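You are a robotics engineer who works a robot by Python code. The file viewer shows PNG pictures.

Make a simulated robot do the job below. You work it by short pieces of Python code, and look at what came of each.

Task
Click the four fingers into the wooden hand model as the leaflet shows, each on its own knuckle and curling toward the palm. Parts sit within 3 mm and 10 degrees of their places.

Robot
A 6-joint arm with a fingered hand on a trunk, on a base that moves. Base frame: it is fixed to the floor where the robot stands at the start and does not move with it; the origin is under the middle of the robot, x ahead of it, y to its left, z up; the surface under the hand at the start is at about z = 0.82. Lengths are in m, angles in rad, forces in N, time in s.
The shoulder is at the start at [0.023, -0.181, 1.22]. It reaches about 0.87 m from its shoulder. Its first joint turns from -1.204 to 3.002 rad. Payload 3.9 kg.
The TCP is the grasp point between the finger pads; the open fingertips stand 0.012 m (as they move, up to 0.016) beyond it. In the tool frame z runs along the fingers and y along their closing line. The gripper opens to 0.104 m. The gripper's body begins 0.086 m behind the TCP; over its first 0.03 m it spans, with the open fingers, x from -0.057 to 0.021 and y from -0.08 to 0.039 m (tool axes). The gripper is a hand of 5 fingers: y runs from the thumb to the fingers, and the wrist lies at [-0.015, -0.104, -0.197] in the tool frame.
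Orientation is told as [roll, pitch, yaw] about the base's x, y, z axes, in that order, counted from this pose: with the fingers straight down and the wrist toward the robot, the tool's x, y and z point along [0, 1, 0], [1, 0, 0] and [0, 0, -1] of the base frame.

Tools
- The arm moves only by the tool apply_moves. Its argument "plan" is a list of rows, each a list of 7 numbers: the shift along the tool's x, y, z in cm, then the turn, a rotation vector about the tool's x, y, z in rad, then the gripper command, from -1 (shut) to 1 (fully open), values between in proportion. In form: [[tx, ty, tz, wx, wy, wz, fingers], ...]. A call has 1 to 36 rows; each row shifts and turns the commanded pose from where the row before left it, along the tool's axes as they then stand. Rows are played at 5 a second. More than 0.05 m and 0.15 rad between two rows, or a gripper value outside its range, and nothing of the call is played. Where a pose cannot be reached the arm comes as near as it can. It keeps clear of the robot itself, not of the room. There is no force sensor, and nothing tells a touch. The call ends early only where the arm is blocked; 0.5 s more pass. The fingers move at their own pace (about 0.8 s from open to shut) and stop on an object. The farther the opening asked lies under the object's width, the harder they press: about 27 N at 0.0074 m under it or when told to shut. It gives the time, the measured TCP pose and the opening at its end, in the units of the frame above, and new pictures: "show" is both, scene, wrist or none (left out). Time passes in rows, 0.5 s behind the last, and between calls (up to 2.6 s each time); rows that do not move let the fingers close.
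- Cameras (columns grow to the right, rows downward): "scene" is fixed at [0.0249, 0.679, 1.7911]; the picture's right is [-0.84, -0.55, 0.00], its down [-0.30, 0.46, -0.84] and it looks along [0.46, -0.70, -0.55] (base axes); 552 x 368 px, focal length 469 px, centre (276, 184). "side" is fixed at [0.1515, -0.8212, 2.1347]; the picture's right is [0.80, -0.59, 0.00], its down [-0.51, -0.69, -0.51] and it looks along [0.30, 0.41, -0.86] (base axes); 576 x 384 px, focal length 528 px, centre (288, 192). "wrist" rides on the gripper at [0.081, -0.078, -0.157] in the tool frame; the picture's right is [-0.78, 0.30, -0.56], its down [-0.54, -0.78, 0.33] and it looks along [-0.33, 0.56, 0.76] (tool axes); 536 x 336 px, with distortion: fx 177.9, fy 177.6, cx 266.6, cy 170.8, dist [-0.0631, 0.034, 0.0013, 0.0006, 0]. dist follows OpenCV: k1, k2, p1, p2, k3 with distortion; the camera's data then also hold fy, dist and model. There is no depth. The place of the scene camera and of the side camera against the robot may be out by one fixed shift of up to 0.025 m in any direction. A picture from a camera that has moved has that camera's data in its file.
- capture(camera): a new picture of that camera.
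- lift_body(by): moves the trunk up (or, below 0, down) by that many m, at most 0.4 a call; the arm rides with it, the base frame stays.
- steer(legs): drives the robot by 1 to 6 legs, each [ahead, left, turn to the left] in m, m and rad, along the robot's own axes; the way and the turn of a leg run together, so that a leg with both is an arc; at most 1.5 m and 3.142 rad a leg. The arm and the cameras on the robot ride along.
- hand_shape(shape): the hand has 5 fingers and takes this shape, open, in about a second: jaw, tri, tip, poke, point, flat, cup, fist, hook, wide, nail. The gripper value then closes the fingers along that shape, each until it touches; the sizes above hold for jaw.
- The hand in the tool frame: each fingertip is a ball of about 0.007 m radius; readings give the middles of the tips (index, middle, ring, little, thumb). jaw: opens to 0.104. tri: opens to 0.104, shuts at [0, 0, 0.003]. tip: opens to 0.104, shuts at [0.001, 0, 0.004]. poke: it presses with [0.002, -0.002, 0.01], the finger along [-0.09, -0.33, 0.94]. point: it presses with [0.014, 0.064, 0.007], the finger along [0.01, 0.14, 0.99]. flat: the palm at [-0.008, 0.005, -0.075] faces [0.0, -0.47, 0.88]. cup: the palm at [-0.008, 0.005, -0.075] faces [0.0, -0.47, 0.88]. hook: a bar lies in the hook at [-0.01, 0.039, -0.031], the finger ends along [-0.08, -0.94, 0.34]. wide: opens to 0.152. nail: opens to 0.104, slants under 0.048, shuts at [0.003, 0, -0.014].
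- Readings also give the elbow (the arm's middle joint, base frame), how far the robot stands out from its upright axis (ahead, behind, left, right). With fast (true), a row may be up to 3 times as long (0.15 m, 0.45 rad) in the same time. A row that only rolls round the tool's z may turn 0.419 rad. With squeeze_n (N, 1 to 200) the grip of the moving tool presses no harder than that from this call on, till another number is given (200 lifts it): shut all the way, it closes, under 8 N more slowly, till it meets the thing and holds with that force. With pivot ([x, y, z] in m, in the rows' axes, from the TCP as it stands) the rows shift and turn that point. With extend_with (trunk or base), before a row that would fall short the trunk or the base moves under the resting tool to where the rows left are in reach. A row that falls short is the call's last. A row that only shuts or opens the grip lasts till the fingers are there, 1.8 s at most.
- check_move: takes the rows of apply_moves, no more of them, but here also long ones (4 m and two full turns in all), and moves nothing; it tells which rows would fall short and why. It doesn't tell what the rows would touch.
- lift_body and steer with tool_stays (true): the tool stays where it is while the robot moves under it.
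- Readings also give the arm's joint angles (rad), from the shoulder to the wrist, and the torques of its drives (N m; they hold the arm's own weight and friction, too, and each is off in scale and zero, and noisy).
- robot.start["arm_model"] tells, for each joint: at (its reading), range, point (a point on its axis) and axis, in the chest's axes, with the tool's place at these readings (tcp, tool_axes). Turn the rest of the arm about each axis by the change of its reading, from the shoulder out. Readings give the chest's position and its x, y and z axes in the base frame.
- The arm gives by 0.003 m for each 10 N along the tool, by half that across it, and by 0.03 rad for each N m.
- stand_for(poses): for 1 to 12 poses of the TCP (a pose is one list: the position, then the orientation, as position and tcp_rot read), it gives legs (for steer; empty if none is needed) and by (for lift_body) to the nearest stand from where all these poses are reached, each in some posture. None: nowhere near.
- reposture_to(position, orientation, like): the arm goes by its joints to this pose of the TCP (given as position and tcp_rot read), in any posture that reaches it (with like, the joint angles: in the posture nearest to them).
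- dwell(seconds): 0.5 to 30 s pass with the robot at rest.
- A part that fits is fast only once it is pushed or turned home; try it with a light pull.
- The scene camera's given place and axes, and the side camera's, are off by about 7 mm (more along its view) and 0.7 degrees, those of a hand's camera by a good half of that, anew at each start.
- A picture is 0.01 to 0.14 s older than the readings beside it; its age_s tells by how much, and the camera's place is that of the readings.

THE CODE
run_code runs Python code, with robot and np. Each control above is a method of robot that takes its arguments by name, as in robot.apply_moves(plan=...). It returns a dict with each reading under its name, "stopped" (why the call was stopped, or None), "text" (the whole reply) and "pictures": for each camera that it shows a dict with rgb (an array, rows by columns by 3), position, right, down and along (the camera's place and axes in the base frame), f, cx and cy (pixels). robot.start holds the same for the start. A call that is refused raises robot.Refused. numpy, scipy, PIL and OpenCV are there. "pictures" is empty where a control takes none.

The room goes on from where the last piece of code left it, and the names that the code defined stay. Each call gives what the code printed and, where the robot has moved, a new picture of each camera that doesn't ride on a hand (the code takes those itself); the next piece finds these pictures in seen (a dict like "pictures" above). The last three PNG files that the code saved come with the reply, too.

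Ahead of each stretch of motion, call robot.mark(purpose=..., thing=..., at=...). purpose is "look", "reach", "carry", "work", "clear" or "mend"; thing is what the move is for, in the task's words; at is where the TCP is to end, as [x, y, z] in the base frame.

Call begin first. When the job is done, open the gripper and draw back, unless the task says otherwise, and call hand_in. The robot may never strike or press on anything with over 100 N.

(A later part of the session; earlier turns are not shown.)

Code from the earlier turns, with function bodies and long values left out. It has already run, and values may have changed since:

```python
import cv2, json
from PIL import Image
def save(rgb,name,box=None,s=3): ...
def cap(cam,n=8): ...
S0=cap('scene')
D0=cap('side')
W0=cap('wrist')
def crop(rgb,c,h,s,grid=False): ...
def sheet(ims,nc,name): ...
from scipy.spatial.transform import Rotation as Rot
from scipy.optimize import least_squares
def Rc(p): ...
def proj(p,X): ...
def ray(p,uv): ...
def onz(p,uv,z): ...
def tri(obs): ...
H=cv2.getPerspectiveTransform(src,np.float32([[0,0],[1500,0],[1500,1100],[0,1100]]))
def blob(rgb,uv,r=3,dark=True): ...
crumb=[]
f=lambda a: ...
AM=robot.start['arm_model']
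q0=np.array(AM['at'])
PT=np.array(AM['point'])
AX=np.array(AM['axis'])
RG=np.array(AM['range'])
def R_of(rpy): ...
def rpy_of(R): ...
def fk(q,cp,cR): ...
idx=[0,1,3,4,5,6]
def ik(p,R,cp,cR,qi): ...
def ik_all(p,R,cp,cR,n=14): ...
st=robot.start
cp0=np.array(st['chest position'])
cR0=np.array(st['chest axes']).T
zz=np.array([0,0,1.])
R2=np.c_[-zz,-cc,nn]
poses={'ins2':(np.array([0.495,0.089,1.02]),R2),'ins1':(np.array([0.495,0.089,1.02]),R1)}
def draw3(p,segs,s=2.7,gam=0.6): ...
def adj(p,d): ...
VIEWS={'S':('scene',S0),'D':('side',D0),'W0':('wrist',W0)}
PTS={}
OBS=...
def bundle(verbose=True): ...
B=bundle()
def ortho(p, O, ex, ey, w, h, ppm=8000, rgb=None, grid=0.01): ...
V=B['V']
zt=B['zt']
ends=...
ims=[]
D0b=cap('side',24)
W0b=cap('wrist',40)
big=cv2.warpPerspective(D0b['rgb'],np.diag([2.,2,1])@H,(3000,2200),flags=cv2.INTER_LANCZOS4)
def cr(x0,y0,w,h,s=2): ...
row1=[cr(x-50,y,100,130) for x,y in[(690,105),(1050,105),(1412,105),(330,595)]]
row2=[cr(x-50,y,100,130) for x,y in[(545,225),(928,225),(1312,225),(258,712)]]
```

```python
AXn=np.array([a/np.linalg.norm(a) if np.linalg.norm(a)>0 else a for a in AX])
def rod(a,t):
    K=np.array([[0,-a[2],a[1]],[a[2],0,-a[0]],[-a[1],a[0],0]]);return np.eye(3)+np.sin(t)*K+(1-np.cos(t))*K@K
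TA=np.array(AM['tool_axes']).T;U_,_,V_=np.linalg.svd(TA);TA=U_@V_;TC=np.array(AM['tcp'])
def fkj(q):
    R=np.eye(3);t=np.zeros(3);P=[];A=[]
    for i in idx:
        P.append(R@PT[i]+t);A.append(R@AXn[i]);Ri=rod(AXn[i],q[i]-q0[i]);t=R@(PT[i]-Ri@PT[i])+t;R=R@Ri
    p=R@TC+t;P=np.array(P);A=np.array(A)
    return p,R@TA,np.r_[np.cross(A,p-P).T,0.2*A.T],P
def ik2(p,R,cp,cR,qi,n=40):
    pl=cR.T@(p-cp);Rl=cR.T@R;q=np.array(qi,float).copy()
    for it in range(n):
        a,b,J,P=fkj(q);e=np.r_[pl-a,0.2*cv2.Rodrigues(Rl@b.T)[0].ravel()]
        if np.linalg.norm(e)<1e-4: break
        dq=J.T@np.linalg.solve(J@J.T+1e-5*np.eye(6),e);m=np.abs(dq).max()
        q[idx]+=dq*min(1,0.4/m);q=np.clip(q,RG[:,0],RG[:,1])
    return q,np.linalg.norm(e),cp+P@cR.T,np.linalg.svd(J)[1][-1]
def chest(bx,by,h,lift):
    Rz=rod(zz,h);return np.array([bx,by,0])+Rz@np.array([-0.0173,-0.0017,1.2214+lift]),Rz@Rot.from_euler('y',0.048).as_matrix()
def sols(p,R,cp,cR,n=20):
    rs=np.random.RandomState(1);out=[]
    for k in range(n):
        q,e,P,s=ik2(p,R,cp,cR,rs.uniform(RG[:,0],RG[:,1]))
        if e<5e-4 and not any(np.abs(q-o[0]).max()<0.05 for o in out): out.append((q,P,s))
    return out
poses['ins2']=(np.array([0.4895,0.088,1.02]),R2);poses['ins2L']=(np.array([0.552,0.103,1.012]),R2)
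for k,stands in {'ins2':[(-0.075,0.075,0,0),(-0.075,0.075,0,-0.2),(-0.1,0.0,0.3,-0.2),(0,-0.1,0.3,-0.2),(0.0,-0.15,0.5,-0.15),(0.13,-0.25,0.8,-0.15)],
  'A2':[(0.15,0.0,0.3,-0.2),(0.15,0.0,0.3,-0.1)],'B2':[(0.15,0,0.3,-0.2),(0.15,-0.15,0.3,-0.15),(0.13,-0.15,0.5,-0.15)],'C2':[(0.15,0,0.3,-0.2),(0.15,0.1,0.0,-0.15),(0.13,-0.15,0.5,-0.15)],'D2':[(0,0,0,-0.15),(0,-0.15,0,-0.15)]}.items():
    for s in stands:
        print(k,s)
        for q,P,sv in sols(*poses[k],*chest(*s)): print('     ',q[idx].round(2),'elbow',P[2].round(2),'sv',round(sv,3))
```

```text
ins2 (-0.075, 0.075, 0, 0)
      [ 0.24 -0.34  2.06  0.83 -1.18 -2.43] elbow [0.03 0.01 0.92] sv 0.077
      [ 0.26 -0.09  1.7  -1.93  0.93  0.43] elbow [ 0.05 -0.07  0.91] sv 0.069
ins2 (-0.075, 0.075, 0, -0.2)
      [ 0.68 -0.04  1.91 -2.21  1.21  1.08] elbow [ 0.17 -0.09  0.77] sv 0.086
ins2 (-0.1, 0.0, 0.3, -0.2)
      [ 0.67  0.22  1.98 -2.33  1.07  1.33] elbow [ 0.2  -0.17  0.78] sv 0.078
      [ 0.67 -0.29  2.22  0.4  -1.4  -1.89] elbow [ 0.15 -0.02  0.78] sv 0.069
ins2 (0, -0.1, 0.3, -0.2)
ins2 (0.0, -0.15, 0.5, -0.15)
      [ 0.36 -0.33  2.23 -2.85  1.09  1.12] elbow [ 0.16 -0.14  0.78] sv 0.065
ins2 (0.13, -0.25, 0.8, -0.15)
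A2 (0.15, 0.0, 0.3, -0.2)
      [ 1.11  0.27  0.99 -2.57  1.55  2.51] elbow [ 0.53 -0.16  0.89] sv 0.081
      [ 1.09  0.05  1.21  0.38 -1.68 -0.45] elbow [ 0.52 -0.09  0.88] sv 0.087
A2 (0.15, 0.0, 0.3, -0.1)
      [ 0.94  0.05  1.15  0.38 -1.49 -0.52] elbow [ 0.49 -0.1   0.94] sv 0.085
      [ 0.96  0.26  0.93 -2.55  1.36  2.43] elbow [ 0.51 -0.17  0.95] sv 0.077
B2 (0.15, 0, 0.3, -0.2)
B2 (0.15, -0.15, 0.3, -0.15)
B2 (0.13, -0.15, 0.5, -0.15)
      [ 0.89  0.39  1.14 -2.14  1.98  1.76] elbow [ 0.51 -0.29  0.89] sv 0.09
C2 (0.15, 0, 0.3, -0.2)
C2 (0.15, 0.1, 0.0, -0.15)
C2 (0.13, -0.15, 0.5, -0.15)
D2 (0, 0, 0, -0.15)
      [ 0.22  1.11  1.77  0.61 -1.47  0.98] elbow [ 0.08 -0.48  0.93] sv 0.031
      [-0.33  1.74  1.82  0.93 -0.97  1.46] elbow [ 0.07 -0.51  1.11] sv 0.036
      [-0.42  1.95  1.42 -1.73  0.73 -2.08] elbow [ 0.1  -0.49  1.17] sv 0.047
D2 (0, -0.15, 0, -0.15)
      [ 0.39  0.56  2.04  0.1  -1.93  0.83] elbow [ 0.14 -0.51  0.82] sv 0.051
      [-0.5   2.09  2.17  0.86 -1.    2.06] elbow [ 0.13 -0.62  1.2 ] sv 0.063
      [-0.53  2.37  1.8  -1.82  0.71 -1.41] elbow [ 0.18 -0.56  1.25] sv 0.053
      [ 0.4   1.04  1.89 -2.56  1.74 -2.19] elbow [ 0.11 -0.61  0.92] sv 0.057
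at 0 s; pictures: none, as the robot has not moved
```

```python
import time, itertools
def dbox(P,lo,hi):
    P=np.atleast_2d(P);d=np.maximum(np.maximum(np.array(lo)-P,P-np.array(hi)),0);return np.linalg.norm(d,axis=1)
BOX={'table':([0.345,-1.6,0.72],[0.95,0.335,0.821]),'shelf':([0.72,-0.68,1.14],[0.96,0.145,1.18]),'leaf':([0.72,-0.68,1.14],[0.96,-0.25,1.45]),'wall':([0.945,-2,0],[1.2,2,3]),'model':([0.44,0.04,0.82],[0.57,0.125,1.09])}
def clear(P,skip=()):
    sh,el,wr=P[1],P[2],P[4]; t=np.linspace(0,1,7)[:,None]
    pts=np.r_[sh+(el-sh)*t,el+(wr-el)*t]; rad=np.r_[[.06]*6,.078,.078,.06,.055,.045,.045,.055,.07]
    return {k:(dbox(pts,*b)-rad).min() for k,b in BOX.items() if k not in skip}
def base_clear(bx,by,h):
    c=np.array([[0.18-.06,0.2-.06],[0.18-.06,-0.2+.06],[-0.2+.06,-0.2+.06],[-0.2+.06,0.2-.06]])@rod(zz,h)[:2,:2].T
    a=0.345-(bx+c[:,0].max()+0.06)
    b=min(np.hypot(bx-lx,by-ly)-0.284-0.035 for lx,ly in[(0.40,0.28),(0.40,-0.61)])
    return min(a,b)
# batched IK
def brod(a,t):
    K=np.array([[0,-a[2],a[1]],[a[2],0,-a[0]],[-a[1],a[0],0]]);return np.eye(3)+np.sin(t)[:,None,None]*K+(1-np.cos(t))[:,None,None]*(K@K)
def bfk(q):
    N=len(q);R=np.tile(np.eye(3),(N,1,1));t=np.zeros((N,3));P=[];A=[]
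    for i in idx:
        P.append(R@PT[i]+t);A.append(R@AXn[i]);Ri=brod(AXn[i],q[:,i]-q0[i]);t=np.einsum('nij,nj->ni',R,PT[i]-Ri@PT[i])+t;R=R@Ri
    p=R@TC+t;P=np.stack(P,1);A=np.stack(A,1)
    return p,R@TA,np.concatenate([np.cross(A,p[:,None]-P),0.2*A],2).transpose(0,2,1),P
def bik(p,R,cps,cRs,q,n=30):
    pl=np.einsum('nji,nj->ni',cRs,p-cps);Rl=cRs.transpose(0,2,1)@R;q=q.copy()
    for it in range(n):
        a,b,J,P=bfk(q);e=np.c_[pl-a,0.2*Rot.from_matrix(Rl@b.transpose(0,2,1)).as_rotvec()]
        dq=np.einsum('nji,nj->ni',J,np.linalg.solve(J@J.transpose(0,2,1)+2e-5*np.eye(6),e[...,None])[...,0]);m=np.abs(dq).max(1)
        q[:,idx]+=dq*np.minimum(1,0.5/(m+1e-9))[:,None];q=np.clip(q,RG[:,0],RG[:,1])
    return q,np.linalg.norm(e,axis=1),cps[:,None]+np.einsum('nij,nkj->nki',cRs,P),np.linalg.svd(J)[1][:,-1]
stands=[s for s in itertools.product([-0.15,-0.075,0,0.05,0.1,0.14],np.arange(-0.45,0.31,0.1).round(2),[-0.6,-0.3,0,0.3,0.6,0.9,1.2,1.5],[-0.2,-0.1,0,0.1]) if base_clear(*s[:3])>0.012]
print(len(stands))
CH=[chest(*s) for s in stands];cps=np.array([c[0] for c in CH]);cRs=np.array([c[1] for c in CH])
seeds={'down+':[0.7,0.2,0,1.5,0.5,-1.3,None],'down-':[0.7,0.3,0,1.4,-2.2,1.2,None],'down++':[0.7,0.3,0,1.4,2.2,1.2,None],'down+-':[0.7,0.3,0,1.4,-0.8,-1.2,None],'up+':[-0.4,2.1,0,1.7,0.9,-0.9,None],'up-':[-0.4,2.2,0,1.5,-1.8,0.7,None]}
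def search(p,R,skip=()):
    out=[]
    for nm,sd in seeds.items():
        for j7 in(-1.8,0,1.8):
            q,e,P,sv=bik(p,R,cps,cRs,np.tile(np.array(sd[:6]+[j7],float),(len(stands),1)),22)
            for i in np.where(e<5e-4)[0]:
                mg=np.minimum(q[i,idx]-RG[idx,0],RG[idx,1]-q[i,idx]).min();cl=min(clear(P[i],skip).values())
                if mg>0.08 and cl>0.01 and sv[i]>0.03 and not any(o[0]==stands[i] and np.abs(o[1]-q[i]).max()<0.1 for o in out): out.append((stands[i],q[i],mg,cl,sv[i],P[i]))
    return out
RES={}
t0=time.time()
for k in('ins2','A2','B2','C2','B1','C1'):
    RES[k]=search(*poses[k],skip=('model',) if k[0]=='i' else ())
    print(k,len(RES[k]),round(time.time()-t0))
    for o in sorted(RES[k],key=lambda o:np.hypot(o[0][0]-.1,o[0][1])+0.25*abs(o[0][2]))[:14]: print('   ',np.array(o[0]),o[1][idx].round(2),'mg %.2f cl %.3f sv %.3f'%o[2:5],o[5][2].round(2))
```

```text
1140
ins2 442 4
    [0.1  0.05 0.   0.1 ] [-0.38 -0.31  1.95 -1.81  0.99 -0.08] mg 0.09 cl 0.145 sv 0.072 [ 0.02 -0.03  1.02]
    [ 0.05  0.05  0.   -0.2 ] [ 0.47 -0.26  2.37 -2.4   1.49  1.18] mg 0.14 cl 0.031 sv 0.058 [ 0.23 -0.05  0.74]
    [ 0.05  0.05  0.   -0.1 ] [ 0.1  -0.29  2.3  -2.27  1.26  0.8 ] mg 0.11 cl 0.115 sv 0.064 [ 0.12 -0.04  0.81]
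    [0.05 0.05 0.   0.  ] [-0.13 -0.29  2.11 -2.07  1.06  0.4 ] mg 0.12 cl 0.145 sv 0.072 [ 0.05 -0.04  0.9 ]
    [0.05 0.05 0.   0.1 ] [-0.21 -0.26  1.83 -1.81  0.94 -0.01] mg 0.14 cl 0.145 sv 0.069 [ 0.02 -0.04  1.  ]
    [ 0.    0.05  0.   -0.2 ] [ 0.55 -0.2   2.19 -2.36  1.37  1.14] mg 0.20 cl 0.050 sv 0.080 [ 0.2  -0.07  0.75]
    [ 0.    0.05  0.   -0.1 ] [ 0.24 -0.22  2.13 -2.25  1.18  0.82] mg 0.18 cl 0.118 sv 0.080 [ 0.11 -0.06  0.81]
    [0.   0.05 0.   0.  ] [ 0.04 -0.23  1.96 -2.05  1.01  0.44] mg 0.17 cl 0.145 sv 0.072 [ 0.05 -0.06  0.9 ]
    [0.   0.05 0.   0.1 ] [-0.05 -0.22  1.69 -1.8   0.9   0.02] mg 0.18 cl 0.145 sv 0.067 [ 0.02 -0.06  1.  ]
    [0.1  0.05 0.3  0.1 ] [-0.5  -0.08  2.05 -1.54  0.61 -0.12] mg 0.32 cl 0.145 sv 0.049 [ 0.03 -0.13  1.02]
    [0.05 0.05 0.3  0.1 ] [-0.37 -0.16  2.35  1.02 -0.77 -2.61] mg 0.16 cl 0.145 sv 0.057 [ 0.01 -0.1   1.01]
    [0.05 0.05 0.3  0.  ] [-0.23  0.25  2.26 -2.03  0.55  0.81] mg 0.26 cl 0.145 sv 0.032 [ 0.09 -0.21  0.91]
    [0.05 0.05 0.3  0.1 ] [-0.34  0.01  1.96 -1.55  0.57 -0.  ] mg 0.41 cl 0.145 sv 0.046 [ 0.03 -0.15  1.  ]
    [0.05 0.15 0.   0.1 ] [-0.24  0.05  2.26  1.28 -0.91 -2.61] mg 0.25 cl 0.145 sv 0.058 [ 0.01 -0.05  1.  ]
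A2 41 7
    [ 0.14  0.05  0.   -0.2 ] [ 1.35 -0.19  0.65  0.36 -1.45 -0.66] mg 0.22 cl 0.030 sv 0.037 [ 0.48 -0.07  0.97]
    [ 0.1  -0.05  0.3  -0.2 ] [ 1.37 -0.02  0.61  0.33 -1.38 -0.53] mg 0.38 cl 0.041 sv 0.034 [ 0.49 -0.11  0.97]
    [ 0.1   0.05  0.3  -0.2 ] [ 1.26  0.16  0.85  0.46 -1.54 -0.59] mg 0.47 cl 0.033 sv 0.052 [ 0.49 -0.07  0.93]
    [ 0.1   0.05  0.3  -0.1 ] [ 1.13  0.15  0.77  0.48 -1.35 -0.67] mg 0.55 cl 0.036 sv 0.046 [ 0.48 -0.07  0.99]
    [ 0.1   0.05  0.3  -0.2 ] [ 1.29  0.34  0.58 -2.55  1.41  2.31] mg 0.32 cl 0.041 sv 0.046 [ 0.5  -0.13  0.95]
    [ 0.1   0.05  0.3  -0.1 ] [ 1.17  0.32  0.48 -2.49  1.21  2.2 ] mg 0.37 cl 0.041 sv 0.038 [ 0.49 -0.13  1.01]
    [ 0.05 -0.05  0.6  -0.2 ] [ 1.32  0.35  0.67  0.44 -1.41 -0.53] mg 0.60 cl 0.041 sv 0.035 [ 0.49 -0.11  0.96]
    [ 0.05  0.05  0.6  -0.2 ] [ 1.21  0.54  0.85  0.62 -1.52 -0.58] mg 0.49 cl 0.035 sv 0.044 [ 0.49 -0.07  0.94]
    [ 0.05  0.05  0.6  -0.1 ] [ 1.06  0.53  0.78  0.67 -1.33 -0.65] mg 0.68 cl 0.039 sv 0.040 [ 0.48 -0.08  1.  ]
    [ 0.05  0.05  0.6  -0.2 ] [ 1.26  0.69  0.51 -2.41  1.38  2.27] mg 0.45 cl 0.041 sv 0.039 [ 0.49 -0.12  0.96]
    [ 0.05  0.05  0.6  -0.1 ] [ 1.13  0.67  0.39 -2.32  1.18  2.15] mg 0.36 cl 0.041 sv 0.031 [ 0.49 -0.12  1.03]
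    [ 0.05 -0.05  0.9  -0.1 ] [ 0.72  0.82  1.12  0.85 -1.29 -0.31] mg 0.72 cl 0.041 sv 0.054 [ 0.5  -0.17  0.96]
    [ 0.05 -0.05  0.9   0.  ] [ 0.69  0.73  0.9   0.84 -1.08 -0.45] mg 0.87 cl 0.041 sv 0.046 [ 0.48 -0.15  1.04]
    [ 0.05  0.05  0.9  -0.2 ] [ 0.62  1.17  1.25  1.2  -1.37 -0.27] mg 0.64 cl 0.030 sv 0.033 [ 0.5  -0.16  0.93]
B2 87 11
    [ 0.14 -0.05  0.    0.  ] [ 1.01 -0.19  0.71  0.53 -1.84 -1.74] mg 0.17 cl 0.041 sv 0.039 [ 0.45 -0.17  1.06]
    [0.14 0.05 0.   0.  ] [ 1.05  0.15  0.42 -2.52  1.78  1.02] mg 0.23 cl 0.041 sv 0.032 [ 0.45 -0.18  1.07]
    [ 0.1  -0.05  0.3   0.  ] [ 0.91  0.15  0.93  0.76 -1.88 -1.62] mg 0.13 cl 0.041 sv 0.052 [ 0.44 -0.18  1.03]
    [ 0.1  -0.05  0.3   0.  ] [ 0.95  0.3   0.55 -2.36  1.73  1.21] mg 0.28 cl 0.041 sv 0.046 [ 0.46 -0.23  1.05]
    [0.1  0.05 0.3  0.  ] [ 0.92  0.46  0.54 -2.29  1.8   1.08] mg 0.21 cl 0.041 sv 0.044 [ 0.45 -0.18  1.05]
    [ 0.14 -0.15  0.   -0.1 ] [ 1.17 -0.18  0.49 -2.58  1.77  1.38] mg 0.22 cl 0.041 sv 0.036 [ 0.47 -0.27  1.01]
    [ 0.05 -0.05  0.6   0.  ] [ 0.81  0.53  0.95  1.05 -1.81 -1.56] mg 0.20 cl 0.041 sv 0.046 [ 0.44 -0.2   1.03]
    [0.05 0.05 0.6  0.  ] [ 0.74  0.71  0.91  1.18 -1.84 -1.69] mg 0.17 cl 0.041 sv 0.038 [ 0.44 -0.16  1.05]
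    [ 0.05 -0.05  0.6  -0.1 ] [ 0.91  0.68  0.73 -2.07  1.88  1.39] mg 0.13 cl 0.041 sv 0.056 [ 0.46 -0.24  0.98]
    [ 0.05 -0.05  0.6   0.  ] [ 0.88  0.62  0.49 -2.13  1.69  1.18] mg 0.32 cl 0.041 sv 0.039 [ 0.46 -0.22  1.06]
    [ 0.05  0.05  0.6  -0.1 ] [ 0.85  0.86  0.67 -1.97  1.92  1.24] mg 0.09 cl 0.041 sv 0.047 [ 0.46 -0.19  0.99]
    [0.05 0.05 0.6  0.  ] [ 0.84  0.78  0.4  -2.07  1.74  1.01] mg 0.27 cl 0.041 sv 0.031 [ 0.46 -0.17  1.08]
    [ 0.05  0.05  0.6  -0.2 ] [-0.88  2.18  0.95  0.01  1.42  0.98] mg 0.27 cl 0.041 sv 0.052 [ 0.46 -0.21  1.11]
    [ 0.05 -0.05  0.6  -0.2 ] [-0.93  2.37  1.04  0.18  1.29  1.04] mg 0.19 cl 0.040 sv 0.059 [ 0.48 -0.25  1.13]
C2 93 14
    [ 0.1  -0.05  0.   -0.1 ] [ 1.08 -0.18  0.68 -0.73 -1.91  1.78] mg 0.10 cl 0.041 sv 0.056 [ 0.42 -0.17  0.98]
    [ 0.1   0.05  0.   -0.1 ] [ 1.07 -0.01  0.7  -0.65 -1.83  1.66] mg 0.17 cl 0.041 sv 0.057 [ 0.42 -0.13  0.98]
    [ 0.1  -0.05  0.    0.  ] [ 1.01 -0.01  0.74  2.49  1.82 -1.46] mg 0.19 cl 0.041 sv 0.039 [ 0.41 -0.23  1.06]
    [0.1  0.05 0.   0.  ] [ 1.01  0.16  0.72  2.59  1.73 -1.56] mg 0.28 cl 0.041 sv 0.040 [ 0.41 -0.18  1.06]
    [ 0.14 -0.05  0.    0.  ] [ 0.83 -0.19  0.81 -0.75 -1.81  1.84] mg 0.20 cl 0.041 sv 0.068 [ 0.41 -0.17  1.01]
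    [0.14 0.05 0.   0.  ] [ 0.83 -0.01  0.84 -0.64 -1.75  1.73] mg 0.26 cl 0.041 sv 0.070 [ 0.42 -0.13  1.01]
    [ 0.14 -0.05  0.    0.1 ] [ 0.85 -0.01  0.71  2.51  1.66 -1.35] mg 0.34 cl 0.041 sv 0.037 [ 0.42 -0.23  1.11]
    [0.14 0.05 0.   0.  ] [ 0.8   0.19  1.11  2.61  1.89 -1.64] mg 0.12 cl 0.041 sv 0.077 [ 0.41 -0.19  1.01]
    [0.14 0.05 0.   0.1 ] [ 0.85  0.16  0.69  2.62  1.58 -1.45] mg 0.25 cl 0.041 sv 0.039 [ 0.42 -0.18  1.12]
    [ 0.1  -0.05  0.3   0.  ] [ 0.76  0.14  0.95 -0.51 -1.92  1.88] mg 0.09 cl 0.041 sv 0.077 [ 0.41 -0.19  0.99]
    [ 0.1  -0.05  0.3   0.1 ] [ 0.79  0.12  0.57 -0.49 -1.61  2.06] mg 0.39 cl 0.041 sv 0.043 [ 0.42 -0.18  1.1 ]
    [0.1  0.05 0.3  0.  ] [ 0.72  0.33  0.97 -0.37 -1.85  1.79] mg 0.16 cl 0.041 sv 0.073 [ 0.41 -0.15  0.99]
    [0.1  0.05 0.3  0.1 ] [ 0.76  0.28  0.57 -0.4  -1.53  1.95] mg 0.48 cl 0.041 sv 0.041 [ 0.42 -0.13  1.1 ]
    [ 0.1  -0.05  0.3   0.1 ] [ 0.76  0.31  0.8   2.76  1.73 -1.3 ] mg 0.10 cl 0.041 sv 0.051 [ 0.42 -0.24  1.1 ]
B1 0 18
C1 214 21
    [ 0.1  -0.05  0.   -0.1 ] [ 1.02  0.21  1.03  0.8  -1.85 -1.22] mg 0.16 cl 0.042 sv 0.060 [ 0.41 -0.3   0.96]
    [ 0.1  -0.05  0.    0.  ] [ 0.99  0.19  0.76  0.76 -1.63 -1.42] mg 0.38 cl 0.042 sv 0.039 [ 0.4  -0.29  1.05]
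    [ 0.1  -0.05  0.   -0.2 ] [ 1.2   0.36  0.72 -2.31  1.86  1.73] mg 0.14 cl 0.024 sv 0.060 [ 0.42 -0.35  0.92]
    [ 0.1  -0.05  0.   -0.1 ] [ 1.06  0.35  0.65 -2.3   1.7   1.6 ] mg 0.30 cl 0.042 sv 0.054 [ 0.4  -0.34  0.98]
    [ 0.14 -0.05  0.    0.  ] [ 0.77  0.22  1.15  0.83 -1.74 -1.28] mg 0.27 cl 0.042 sv 0.071 [ 0.4 -0.3  1. ]
    [ 0.14 -0.05  0.    0.1 ] [ 0.83  0.19  0.72  0.78 -1.48 -1.53] mg 0.53 cl 0.042 sv 0.036 [ 0.41 -0.29  1.11]
    [ 0.14  0.05  0.   -0.1 ] [ 0.95  0.42  1.08  0.98 -1.92 -1.28] mg 0.09 cl 0.042 sv 0.058 [ 0.42 -0.27  0.96]
    [0.14 0.05 0.   0.  ] [ 0.92  0.38  0.83  0.9  -1.72 -1.5 ] mg 0.29 cl 0.042 sv 0.041 [ 0.42 -0.25  1.05]
    [ 0.14 -0.05  0.   -0.1 ] [ 0.89  0.4   0.96 -2.21  1.78  1.73] mg 0.22 cl 0.042 sv 0.078 [ 0.41 -0.36  0.94]
    [ 0.14 -0.05  0.    0.  ] [ 0.81  0.36  0.77 -2.23  1.59  1.55] mg 0.41 cl 0.042 sv 0.065 [ 0.4  -0.35  1.02]
    [ 0.14  0.05  0.   -0.1 ] [ 1.01  0.54  0.67 -2.19  1.78  1.49] mg 0.22 cl 0.042 sv 0.054 [ 0.41 -0.3   0.98]
    [0.14 0.05 0.   0.  ] [ 0.99  0.5   0.38 -2.23  1.57  1.27] mg 0.34 cl 0.042 sv 0.031 [ 0.42 -0.29  1.08]
    [ 0.1  -0.05  0.3  -0.1 ] [ 0.67  0.71  1.42  1.25 -1.74 -0.95] mg 0.27 cl 0.036 sv 0.067 [ 0.4  -0.37  0.94]
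    [ 0.1  -0.05  0.3   0.  ] [ 0.59  0.62  1.24  1.15 -1.59 -1.15] mg 0.41 cl 0.042 sv 0.065 [ 0.39 -0.35  1.01]
at 0 s; pictures: none, as the robot has not moved
```

```python
def calib(p,kind):
    q=adj(p,B['C'][kind])
    if kind!='wrist': q['position']=q['position']+B['sh']
    return q
def overlay(p,segs,box,s):
    im=cv2.resize(p['rgb'][box[1]:box[3],box[0]:box[2]],None,fx=s,fy=s,interpolation=cv2.INTER_CUBIC)
    for sg in segs:
        pts,col=sg[:2]; pts=np.atleast_2d(pts)
        uv=(proj(p,pts)-box[:2]+.5)*s-.5
        if len(sg)>2:
            for X,u in zip(pts,uv): cv2.circle(im,tuple(int(v) for v in u.round()),max(1,int(round(sg[2]*p['f']/np.linalg.norm(X-p['position'])*s))),col,1,cv2.LINE_AA)
        else: cv2.polylines(im,[(uv*16).round().astype(np.int32)],False,col,1,cv2.LINE_AA,4)
    return im
def armpts(q,cp,cR):
    a,b,J,P=fkj(np.array(q,float));A=J[3:].T/0.2
    return cp+P@cR.T,A@cR.T,cp+cR@a,cR@b
P,A,tp,tR=armpts(st['joint angles'],cp0,cR0)
tp=np.array(st['position']);tR=R_of(st['tcp_rot'])
segs=[(np.r_[P,[tp]],(255,0,0))]
for i in (2,4): segs.append((P[i]+np.outer([-0.05,0,0.05],A[i]),(0,255,0),0.045 if i==4 else 0.06))
segs.append((tp+np.array(st['fingertips'])@tR.T,(255,255,0),0.007))
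segs.append((W0['position'],(255,0,255),0.02))
Image.fromarray(overlay(calib(S0,'scene'),segs,(290,35,552,225),6)).save('a.png')
Image.fromarray(overlay(calib(D0,'side'),segs,(40,130,310,300),6)).save('b.png')
Image.fromarray(overlay(calib(W0,'wrist'),segs[3:4],(200,100,400,300),5)).save('c.png')
print(P,A)
```

```text
[[ 0.0222 -0.1124  1.2206]
 [ 0.0222 -0.1821  1.2206]
 [ 0.1461 -0.3962  1.4424]
 [ 0.2227 -0.3722  1.3803]
 [ 0.3837 -0.2876  1.2654]
 [ 0.4167 -0.2877  1.2214]] [[-0.     -1.      0.    ]
 [-0.9243 -0.      0.3816]
 [ 0.2469  0.7626  0.5979]
 [ 0.542   0.4029 -0.7375]
 [ 0.7985  0.0264  0.6013]
 [ 0.6016 -0.0022 -0.7988]]
at 0 s; pictures: a.png, b.png, c.png
```

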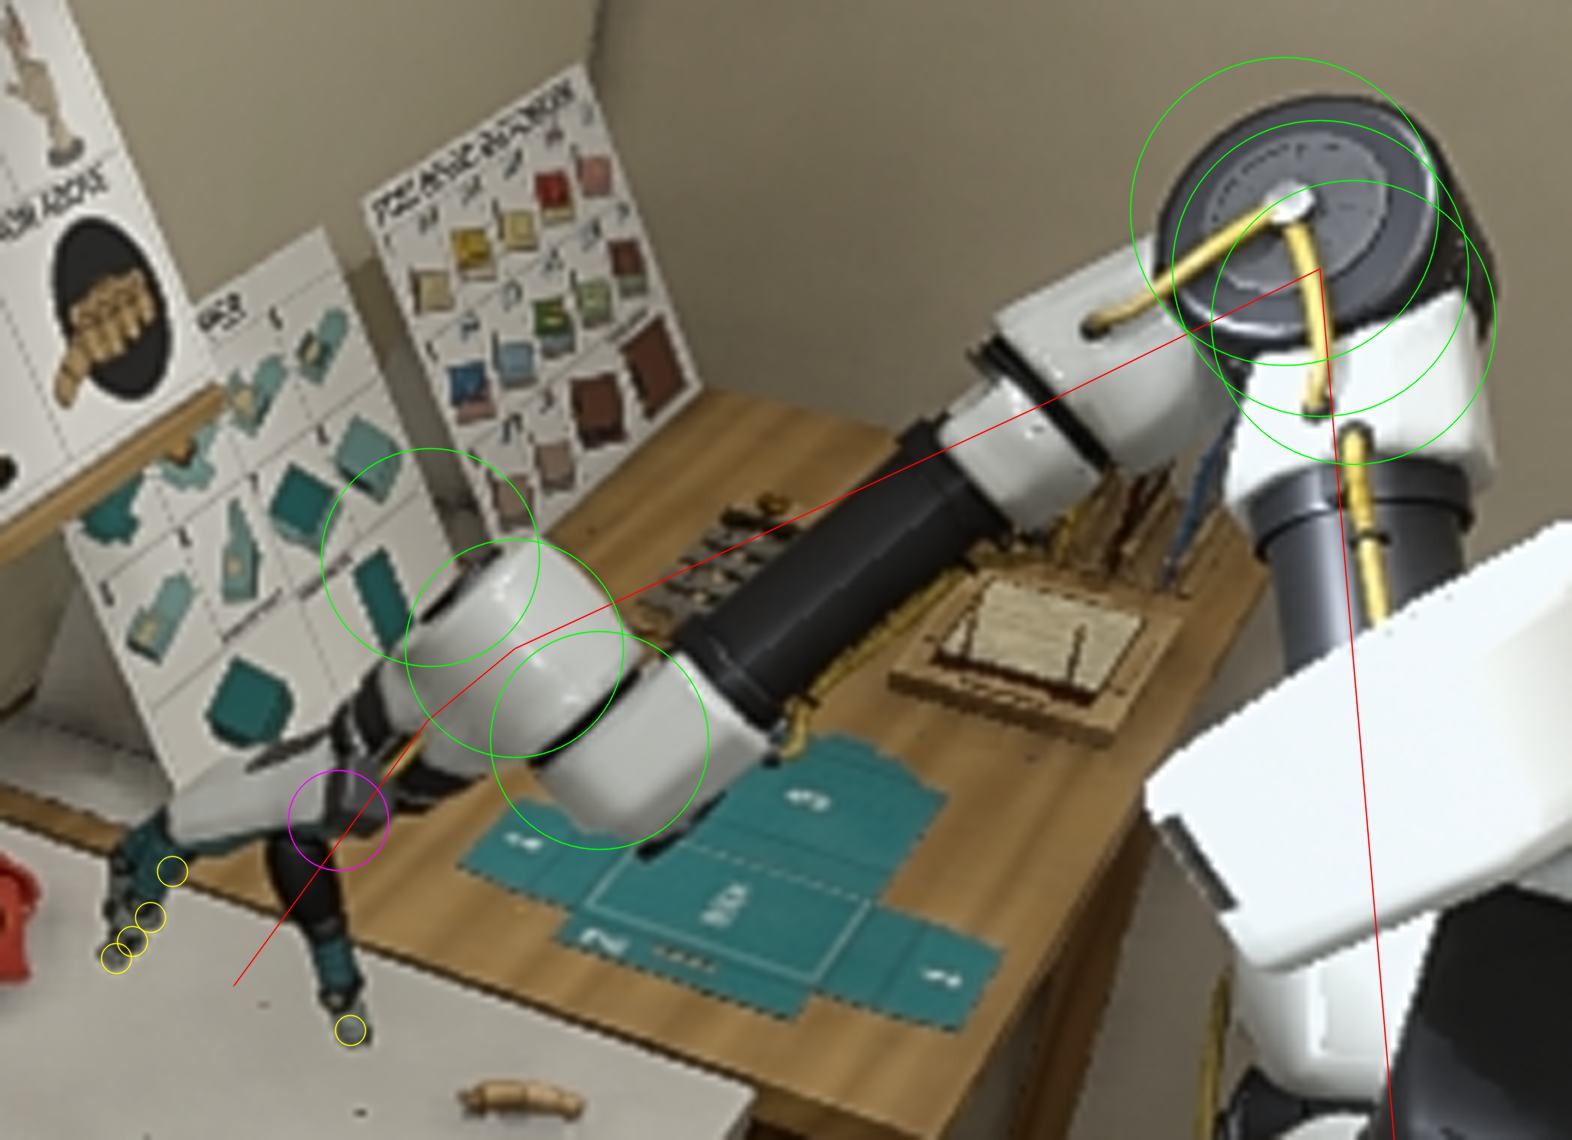

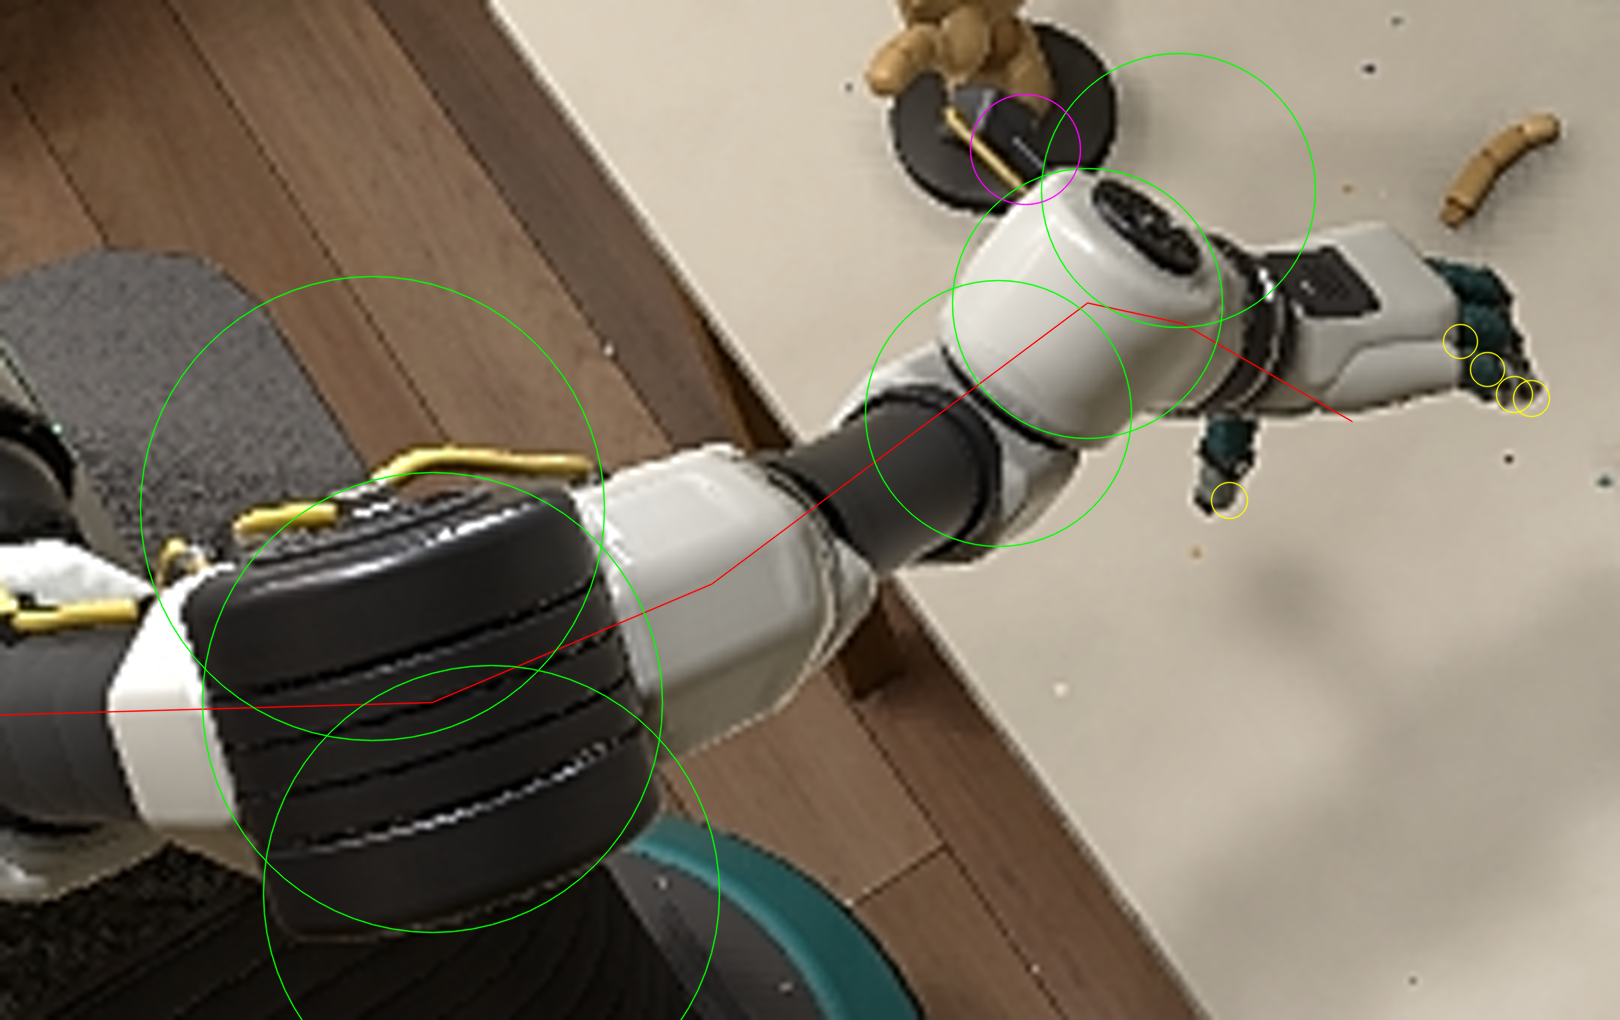

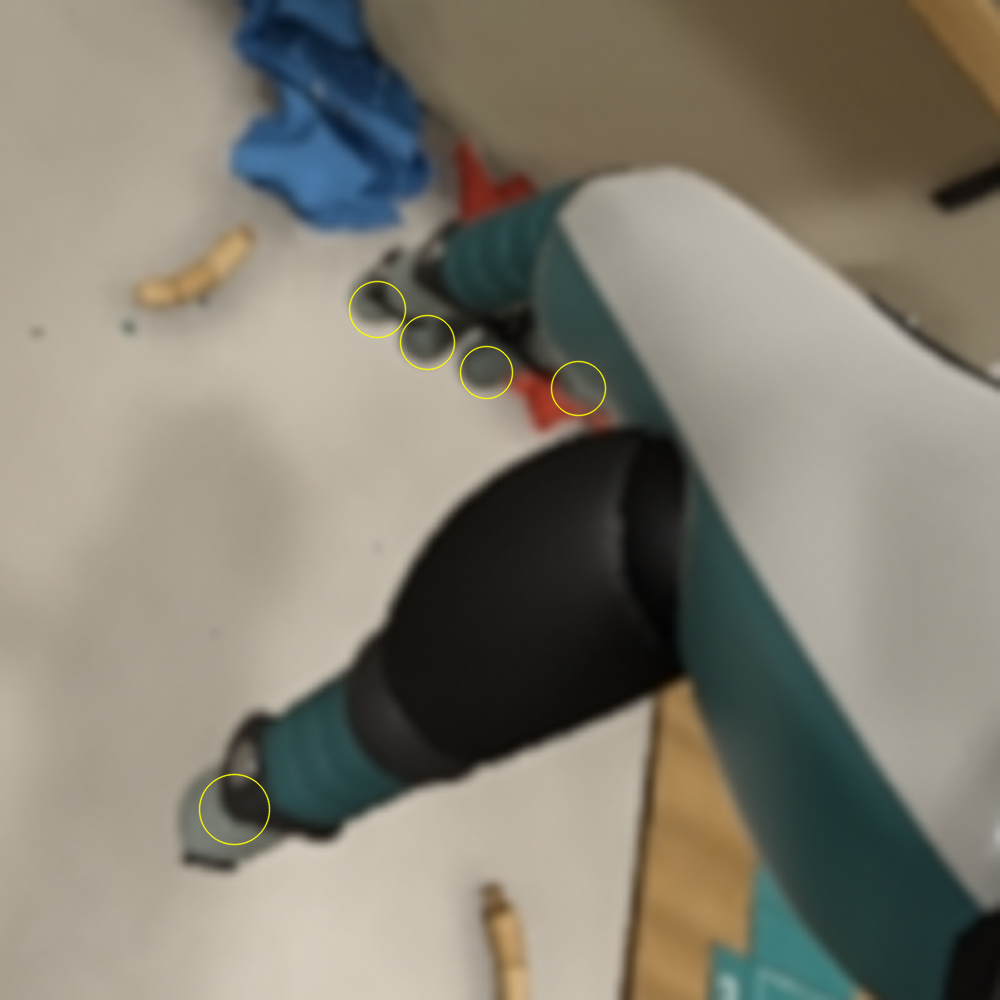

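```python
HAND=np.array([[0,0,-0.0,.012],[-0.015,0.035,-0.04,.035],[-0.015,0,-0.095,.04],[-0.015,-0.04,-0.125,.04],[0.085,-0.085,-0.167,.03],[0,-0.04,-0.04,.02]])
def spheres(q,cp,cR):
    P,A,tp,tR=armpts(q,cp,cR);t=np.linspace(0,1,6)[:,None];e=P[4]-0.06*A[4]
    pts=np.r_[P[1]+(P[2]-P[1])*t[2:5],[P[2]+0.02*A[2],P[2]-0.02*A[2],P[3]],P[3]+(e-P[3])*t[1:],[e-0.01*A[4],P[4],P[4]+0.015*A[4],P[5]],tp+HAND[:,:3]@tR.T]
    rad=np.r_[[.045]*3,.063,.063,.05,[.035]*5,.045,.048,.042,.04,HAND[:,3]]
    return pts,rad
def clr(q,s,skip=(),hand=True):
    cp,cR=chest(*s);pts,rad=spheres(q,cp,cR);o={}
    for k,b in BOX.items():
        if k in skip: continue
        d=dbox(pts,*b)-rad
        if k=='table' or (k=='model' and not hand): d=d[:-6]
        o[k]=d.min()
    loc=(pts-[s[0],s[1],0])@rod(zz,s[2])
    o['self']=min((dbox(loc,[-0.15,-0.125,0.2],[0.115,0.125,0.90+s[3]])-0.05-rad).min(),(dbox(loc[3:],[-0.12,-0.08,0.9],[0.05,0.08,1.6+s[3]])-0.05-rad[3:]).min())
    return o
stands=[s for s in itertools.product([-0.2,-0.15,-0.1,-0.05,0,0.05,0.09,0.12,0.15],np.arange(-0.3,0.46,0.05).round(2),[-0.3,-0.15,0,0.15,0.3,0.45,0.6,0.9],[-0.1,-0.05,0,0.05]) if base_clear(*s[:3])>0.012]
CH=[chest(*s) for s in stands];cps=np.array([c[0] for c in CH]);cRs=np.array([c[1] for c in CH])
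def search2(p,R,sds,hand=True):
    out={}
    for sd in sds:
        q,e,P,sv=bik(p,R,cps,cRs,np.tile(np.array(sd,float),(len(stands),1)),22)
        for i in np.where(e<5e-4)[0]:
            mg=np.minimum(q[i,idx]-RG[idx,0],RG[idx,1]-q[i,idx]).min()
            if mg>0.1 and sv[i]>0.035 and stands[i] not in out:
                cl=min(clr(q[i],stands[i],hand=hand).values())
                if cl>0.01: out[stands[i]]=(q[i],mg,cl,sv[i],P[i])
    return out
def show(o,key,n=12):
    print(len(o))
    for s in sorted(o,key=key)[:n]: v=o[s];print('   ',np.array(s),v[0][idx].round(2),'mg %.2f cl %.3f sv %.3f'%v[1:4],v[4][2].round(2))
key=lambda s:np.hypot(s[0]-.1,s[1])+0.25*abs(s[2]-.3)+abs(s[3])
I1=search2(*poses['ins2'],[[0.3,0.3,0,2.0,1.2,-0.9,-2.5]],False);I2=search2(*poses['ins2L'],[[0.3,0.3,0,2.0,1.2,-0.9,-2.5]],False)
show(I1,key,16);show(I2,key)
Iu=search2(*poses['ins2'],[[-0.5,2.0,0,2.0,a,b,c] for a,b in((0.5,-0.9),(-2,1),(0.5,0.9),(2,-0.9),(-1,-1)) for c in(-2,0,2)],False);print('up');show({k:v for k,v in Iu.items() if v[0][1]>1.3},key)
for k,sd in {'A2':[1.1,0.2,0,0.8,0.5,-1.35,-0.6],'B2':[0.9,0.2,0,0.9,0.8,-1.8,-1.6],'C2':[0.8,0.2,0,0.9,-0.5,-1.8,1.8],'D2':[0.3,0.6,0,1.5,0.3,-1.3,0.9]}.items():
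    RES[k]=search2(*poses[k],[sd]);print(k);show(RES[k],lambda s:np.hypot(s[0],s[1]-.2)+0.25*abs(s[2]-.3)+abs(s[3]),10)
```

```text
488
    [-0.05  0.15  0.3   0.  ] [-0.16  0.59  2.34  0.95 -0.45 -1.85] mg 0.17 cl 0.061 sv 0.048 [ 0.05 -0.2   0.95]
    [-0.05  0.1   0.45  0.  ] [-0.24  0.53  2.37  0.59 -0.41 -1.6 ] mg 0.14 cl 0.061 sv 0.059 [ 0.07 -0.23  0.94]
    [-0.1  0.1  0.3  0. ] [ 0.1   0.28  2.18  0.93 -0.72 -2.03] mg 0.33 cl 0.013 sv 0.060 [ 0.04 -0.14  0.91]
    [0.   0.15 0.3  0.05] [-0.36  0.54  2.38  1.05 -0.34 -2.07] mg 0.13 cl 0.061 sv 0.039 [ 0.04 -0.2   1.  ]
    [-0.05  0.05  0.6   0.  ] [-0.29  0.47  2.37  0.25 -0.39 -1.35] mg 0.14 cl 0.061 sv 0.045 [ 0.1  -0.25  0.93]
    [-0.1   0.05  0.45  0.  ] [ 0.03  0.28  2.22  0.71 -0.64 -1.87] mg 0.29 cl 0.014 sv 0.064 [ 0.06 -0.17  0.9 ]
    [-0.05  0.15  0.15  0.  ] [ 0.04  0.27  2.27  1.07 -0.81 -2.12] mg 0.24 cl 0.011 sv 0.057 [ 0.04 -0.11  0.9 ]
    [-0.1   0.15  0.3   0.  ] [ 0.01  0.56  2.19  1.09 -0.52 -1.96] mg 0.32 cl 0.061 sv 0.046 [ 0.04 -0.18  0.94]
    [0.   0.2  0.15 0.  ] [-0.22  0.7   2.41  1.2  -0.41 -2.  ] mg 0.11 cl 0.061 sv 0.036 [ 0.04 -0.19  0.97]
    [-0.1   0.1   0.45  0.  ] [-0.1   0.57  2.24  0.74 -0.42 -1.68] mg 0.27 cl 0.061 sv 0.055 [ 0.07 -0.22  0.94]
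    [-0.05  0.15  0.3  -0.05] [-0.1   0.66  2.41  0.81 -0.51 -1.61] mg 0.10 cl 0.061 sv 0.051 [ 0.08 -0.21  0.91]
    [-0.05  0.15  0.3   0.05] [-0.19  0.54  2.25  1.15 -0.41 -2.12] mg 0.26 cl 0.061 sv 0.037 [ 0.04 -0.19  0.99]
    [0.   0.15 0.15 0.05] [-0.17  0.27  2.33  1.16 -0.7  -2.29] mg 0.19 cl 0.012 sv 0.051 [ 0.02 -0.12  0.95]
    [-0.05  0.1   0.45  0.05] [-0.28  0.47  2.29  0.79 -0.33 -1.86] mg 0.22 cl 0.061 sv 0.048 [ 0.05 -0.22  0.98]
    [-0.15  0.1   0.3   0.  ] [ 0.24  0.29  2.01  1.02 -0.72 -2.1 ] mg 0.50 cl 0.019 sv 0.059 [ 0.04 -0.13  0.92]
    [-0.1   0.1   0.3  -0.05] [ 0.18  0.29  2.25  0.85 -0.82 -1.88] mg 0.26 cl 0.017 sv 0.063 [ 0.07 -0.13  0.86]
0
up
194
    [0.05 0.15 0.3  0.  ] [-1.02  2.07  2.24 -1.41 -1.17  1.13] mg 0.13 cl 0.061 sv 0.035 [ 0.35 -0.25  1.27]
    [ 0.05  0.1   0.3  -0.05] [-0.93  2.31  2.38 -1.15 -1.3   1.08] mg 0.13 cl 0.061 sv 0.045 [ 0.39 -0.24  1.27]
    [0.   0.1  0.45 0.  ] [-1.02  2.11  2.19 -1.25 -1.24  1.13] mg 0.13 cl 0.061 sv 0.042 [ 0.37 -0.24  1.28]
    [0.   0.15 0.3  0.  ] [-0.99  2.19  2.11 -1.35 -1.18  1.3 ] mg 0.16 cl 0.061 sv 0.051 [ 0.33 -0.22  1.29]
    [ 0.    0.1   0.3  -0.05] [-0.88  2.38  2.24 -1.13 -1.24  1.26] mg 0.18 cl 0.061 sv 0.058 [ 0.34 -0.22  1.29]
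    [ 0.    0.05  0.45 -0.05] [-0.9   2.33  2.31 -1.01 -1.32  1.12] mg 0.20 cl 0.061 sv 0.051 [ 0.38 -0.23  1.28]
    [ 0.   -0.    0.6  -0.05] [-0.93  2.32  2.36 -0.89 -1.44  1.04] mg 0.15 cl 0.061 sv 0.048 [ 0.42 -0.22  1.27]
    [-0.05  0.1   0.3  -0.05] [-0.87  2.46  2.07 -1.12 -1.2   1.44] mg 0.10 cl 0.061 sv 0.070 [ 0.3  -0.2   1.31]
    [ 0.09  0.15  0.15 -0.05] [-0.91  2.22  2.4  -1.33 -1.15  1.09] mg 0.11 cl 0.061 sv 0.039 [ 0.36 -0.26  1.26]
    [ 0.   0.1  0.3 -0.1] [-0.66  2.26  2.31 -1.12 -1.03  1.24] mg 0.20 cl 0.061 sv 0.051 [ 0.3  -0.26  1.26]
    [ 0.05  0.15  0.15 -0.05] [-0.87  2.34  2.29 -1.29 -1.18  1.25] mg 0.22 cl 0.061 sv 0.052 [ 0.33 -0.23  1.29]
    [-0.05  0.05  0.45 -0.05] [-0.86  2.36  2.15 -1.02 -1.22  1.28] mg 0.20 cl 0.061 sv 0.062 [ 0.33 -0.22  1.29]
A2
52
    [0.09 0.1  0.45 0.  ] [ 0.96  0.4   0.71  0.69 -1.18 -0.8 ] mg 0.68 cl 0.015 sv 0.037 [ 0.48 -0.06  1.06]
    [0.09 0.15 0.6  0.  ] [ 0.68  0.71  0.95  0.97 -1.2  -0.71] mg 0.81 cl 0.027 sv 0.048 [ 0.47 -0.07  1.04]
    [0.09 0.1  0.6  0.  ] [ 0.71  0.62  0.99  0.86 -1.2  -0.64] mg 0.80 cl 0.031 sv 0.054 [ 0.47 -0.09  1.03]
    [0.09 0.05 0.45 0.  ] [ 0.99  0.32  0.69  0.61 -1.15 -0.74] mg 0.65 cl 0.031 sv 0.037 [ 0.48 -0.08  1.06]
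    [ 0.09  0.1   0.45 -0.05] [ 0.94  0.43  0.88  0.68 -1.32 -0.7 ] mg 0.69 cl 0.023 sv 0.051 [ 0.48 -0.07  1.01]
    [ 0.09  0.15  0.6  -0.05] [ 0.68  0.76  1.08  0.98 -1.29 -0.62] mg 0.71 cl 0.031 sv 0.054 [ 0.48 -0.08  1.  ]
    [0.09 0.05 0.6  0.  ] [ 0.76  0.52  0.97  0.74 -1.2  -0.6 ] mg 0.81 cl 0.031 sv 0.058 [ 0.48 -0.1   1.02]
    [ 0.09  0.1   0.6  -0.05] [ 0.72  0.66  1.11  0.86 -1.31 -0.56] mg 0.70 cl 0.031 sv 0.061 [ 0.48 -0.1   0.99]
    [0.09 0.1  0.6  0.05] [ 0.75  0.57  0.79  0.86 -1.09 -0.77] mg 0.75 cl 0.029 sv 0.040 [ 0.48 -0.07  1.08]
    [0.05 0.1  0.9  0.  ] [ 0.36  1.04  0.96  1.31 -0.99 -0.6 ] mg 0.92 cl 0.031 sv 0.036 [ 0.48 -0.11  1.07]
B2
97
    [0.09 0.15 0.6  0.  ] [ 0.42  0.98  1.08  1.53 -1.78 -1.71] mg 0.23 cl 0.024 sv 0.041 [ 0.44 -0.16  1.06]
    [0.09 0.1  0.6  0.  ] [ 0.43  0.91  1.19  1.48 -1.76 -1.59] mg 0.24 cl 0.024 sv 0.049 [ 0.44 -0.19  1.04]
    [ 0.09 -0.    0.3   0.  ] [ 0.94  0.23  0.85  0.8  -1.89 -1.7 ] mg 0.12 cl 0.024 sv 0.043 [ 0.44 -0.16  1.04]
    [ 0.09  0.15  0.6  -0.05] [ 0.4   1.07  1.2   1.65 -1.8  -1.61] mg 0.21 cl 0.024 sv 0.042 [ 0.44 -0.18  1.03]
    [0.05 0.05 0.6  0.  ] [ 0.74  0.71  0.91  1.18 -1.84 -1.69] mg 0.17 cl 0.024 sv 0.038 [ 0.44 -0.16  1.05]
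    [0.09 0.05 0.6  0.  ] [ 0.47  0.81  1.26  1.4  -1.77 -1.5 ] mg 0.24 cl 0.024 sv 0.056 [ 0.44 -0.22  1.03]
    [ 0.09 -0.    0.45  0.  ] [ 0.74  0.45  1.11  1.03 -1.9  -1.55] mg 0.11 cl 0.024 sv 0.059 [ 0.44 -0.19  1.01]
    [ 0.09  0.1   0.6  -0.05] [ 0.43  0.99  1.3   1.59 -1.79 -1.49] mg 0.21 cl 0.024 sv 0.049 [ 0.44 -0.21  1.02]
    [0.09 0.1  0.6  0.05] [ 0.47  0.81  1.03  1.37 -1.73 -1.72] mg 0.28 cl 0.024 sv 0.044 [ 0.44 -0.17  1.08]
    [0.09 0.05 0.45 0.05] [ 0.74  0.5   0.9   1.02 -1.81 -1.75] mg 0.20 cl 0.024 sv 0.043 [ 0.44 -0.15  1.07]
C2
135
    [0.09 0.15 0.3  0.  ] [ 0.79  0.49  0.75 -0.28 -1.66  1.72] mg 0.35 cl 0.059 sv 0.050 [ 0.42 -0.1   1.03]
    [0.09 0.1  0.3  0.  ] [ 0.76  0.41  0.84 -0.32 -1.75  1.76] mg 0.26 cl 0.060 sv 0.060 [ 0.41 -0.13  1.01]
    [0.09 0.15 0.45 0.  ] [ 0.54  0.7   0.98 -0.02 -1.77  1.81] mg 0.24 cl 0.060 sv 0.054 [ 0.41 -0.13  1.01]
    [0.05 0.15 0.6  0.  ] [ 0.51  0.85  0.81  0.12 -1.67  1.85] mg 0.33 cl 0.060 sv 0.037 [ 0.41 -0.12  1.04]
    [0.05 0.1  0.45 0.  ] [ 0.79  0.56  0.69 -0.22 -1.68  1.8 ] mg 0.33 cl 0.060 sv 0.043 [ 0.41 -0.12  1.04]
    [ 0.09  0.15  0.3  -0.05] [ 0.8   0.52  0.88 -0.27 -1.79  1.66] mg 0.22 cl 0.060 sv 0.059 [ 0.42 -0.11  0.98]
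    [ 0.05  0.15  0.45 -0.05] [ 0.82  0.67  0.72 -0.17 -1.72  1.7 ] mg 0.29 cl 0.060 sv 0.041 [ 0.42 -0.1   1.01]
    [ 0.05  0.1   0.3  -0.05] [ 1.02  0.4   0.56 -0.41 -1.68  1.73] mg 0.32 cl 0.060 sv 0.038 [ 0.42 -0.11  1.02]
    [0.09 0.1  0.15 0.  ] [ 0.96  0.23  0.57 -0.49 -1.62  1.77] mg 0.39 cl 0.060 sv 0.042 [ 0.42 -0.11  1.05]
    [0.09 0.1  0.45 0.  ] [ 0.54  0.62  1.06 -0.08 -1.85  1.85] mg 0.15 cl 0.060 sv 0.062 [ 0.41 -0.16  1.  ]
D2
737
    [0.   0.15 0.15 0.  ] [ 0.08  1.13  1.    0.79 -0.81  0.65] mg 0.96 cl 0.124 sv 0.035 [ 0.13 -0.31  1.08]
    [0.   0.15 0.   0.  ] [ 0.56  0.85  0.82  0.49 -0.93  0.38] mg 0.78 cl 0.124 sv 0.042 [ 0.16 -0.28  1.05]
    [0.05 0.15 0.   0.  ] [ 0.19  1.02  1.12  0.67 -0.9   0.59] mg 1.08 cl 0.124 sv 0.048 [ 0.13 -0.31  1.05]
    [-0.05  0.1   0.15  0.  ] [ 0.27  0.98  1.03  0.56 -0.95  0.68] mg 0.99 cl 0.124 sv 0.047 [ 0.11 -0.34  1.05]
    [-0.05  0.1   0.3   0.05] [-0.12  1.11  0.98  0.74 -0.69  0.9 ] mg 0.95 cl 0.124 sv 0.037 [ 0.12 -0.35  1.12]
    [0.  0.1 0.  0. ] [ 0.33  0.87  1.15  0.47 -1.03  0.62] mg 0.98 cl 0.124 sv 0.061 [ 0.11 -0.33  1.03]
    [ 0.    0.15  0.   -0.05] [ 0.53  0.92  0.97  0.54 -1.06  0.43] mg 0.94 cl 0.124 sv 0.046 [ 0.14 -0.29  1.01]
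    [-0.1   0.05  0.3   0.  ] [-0.01  1.12  1.14  0.64 -0.91  0.98] mg 1.10 cl 0.124 sv 0.040 [ 0.08 -0.39  1.08]
    [ 0.05  0.15 -0.15  0.  ] [ 0.58  0.75  0.95  0.43 -1.    0.33] mg 0.91 cl 0.124 sv 0.056 [ 0.16 -0.28  1.03]
    [-0.05  0.1   0.    0.  ] [ 0.65  0.73  0.84  0.31 -0.99  0.46] mg 0.80 cl 0.124 sv 0.051 [ 0.14 -0.3   1.03]
at 0 s; pictures: none, as the robot has not moved
```

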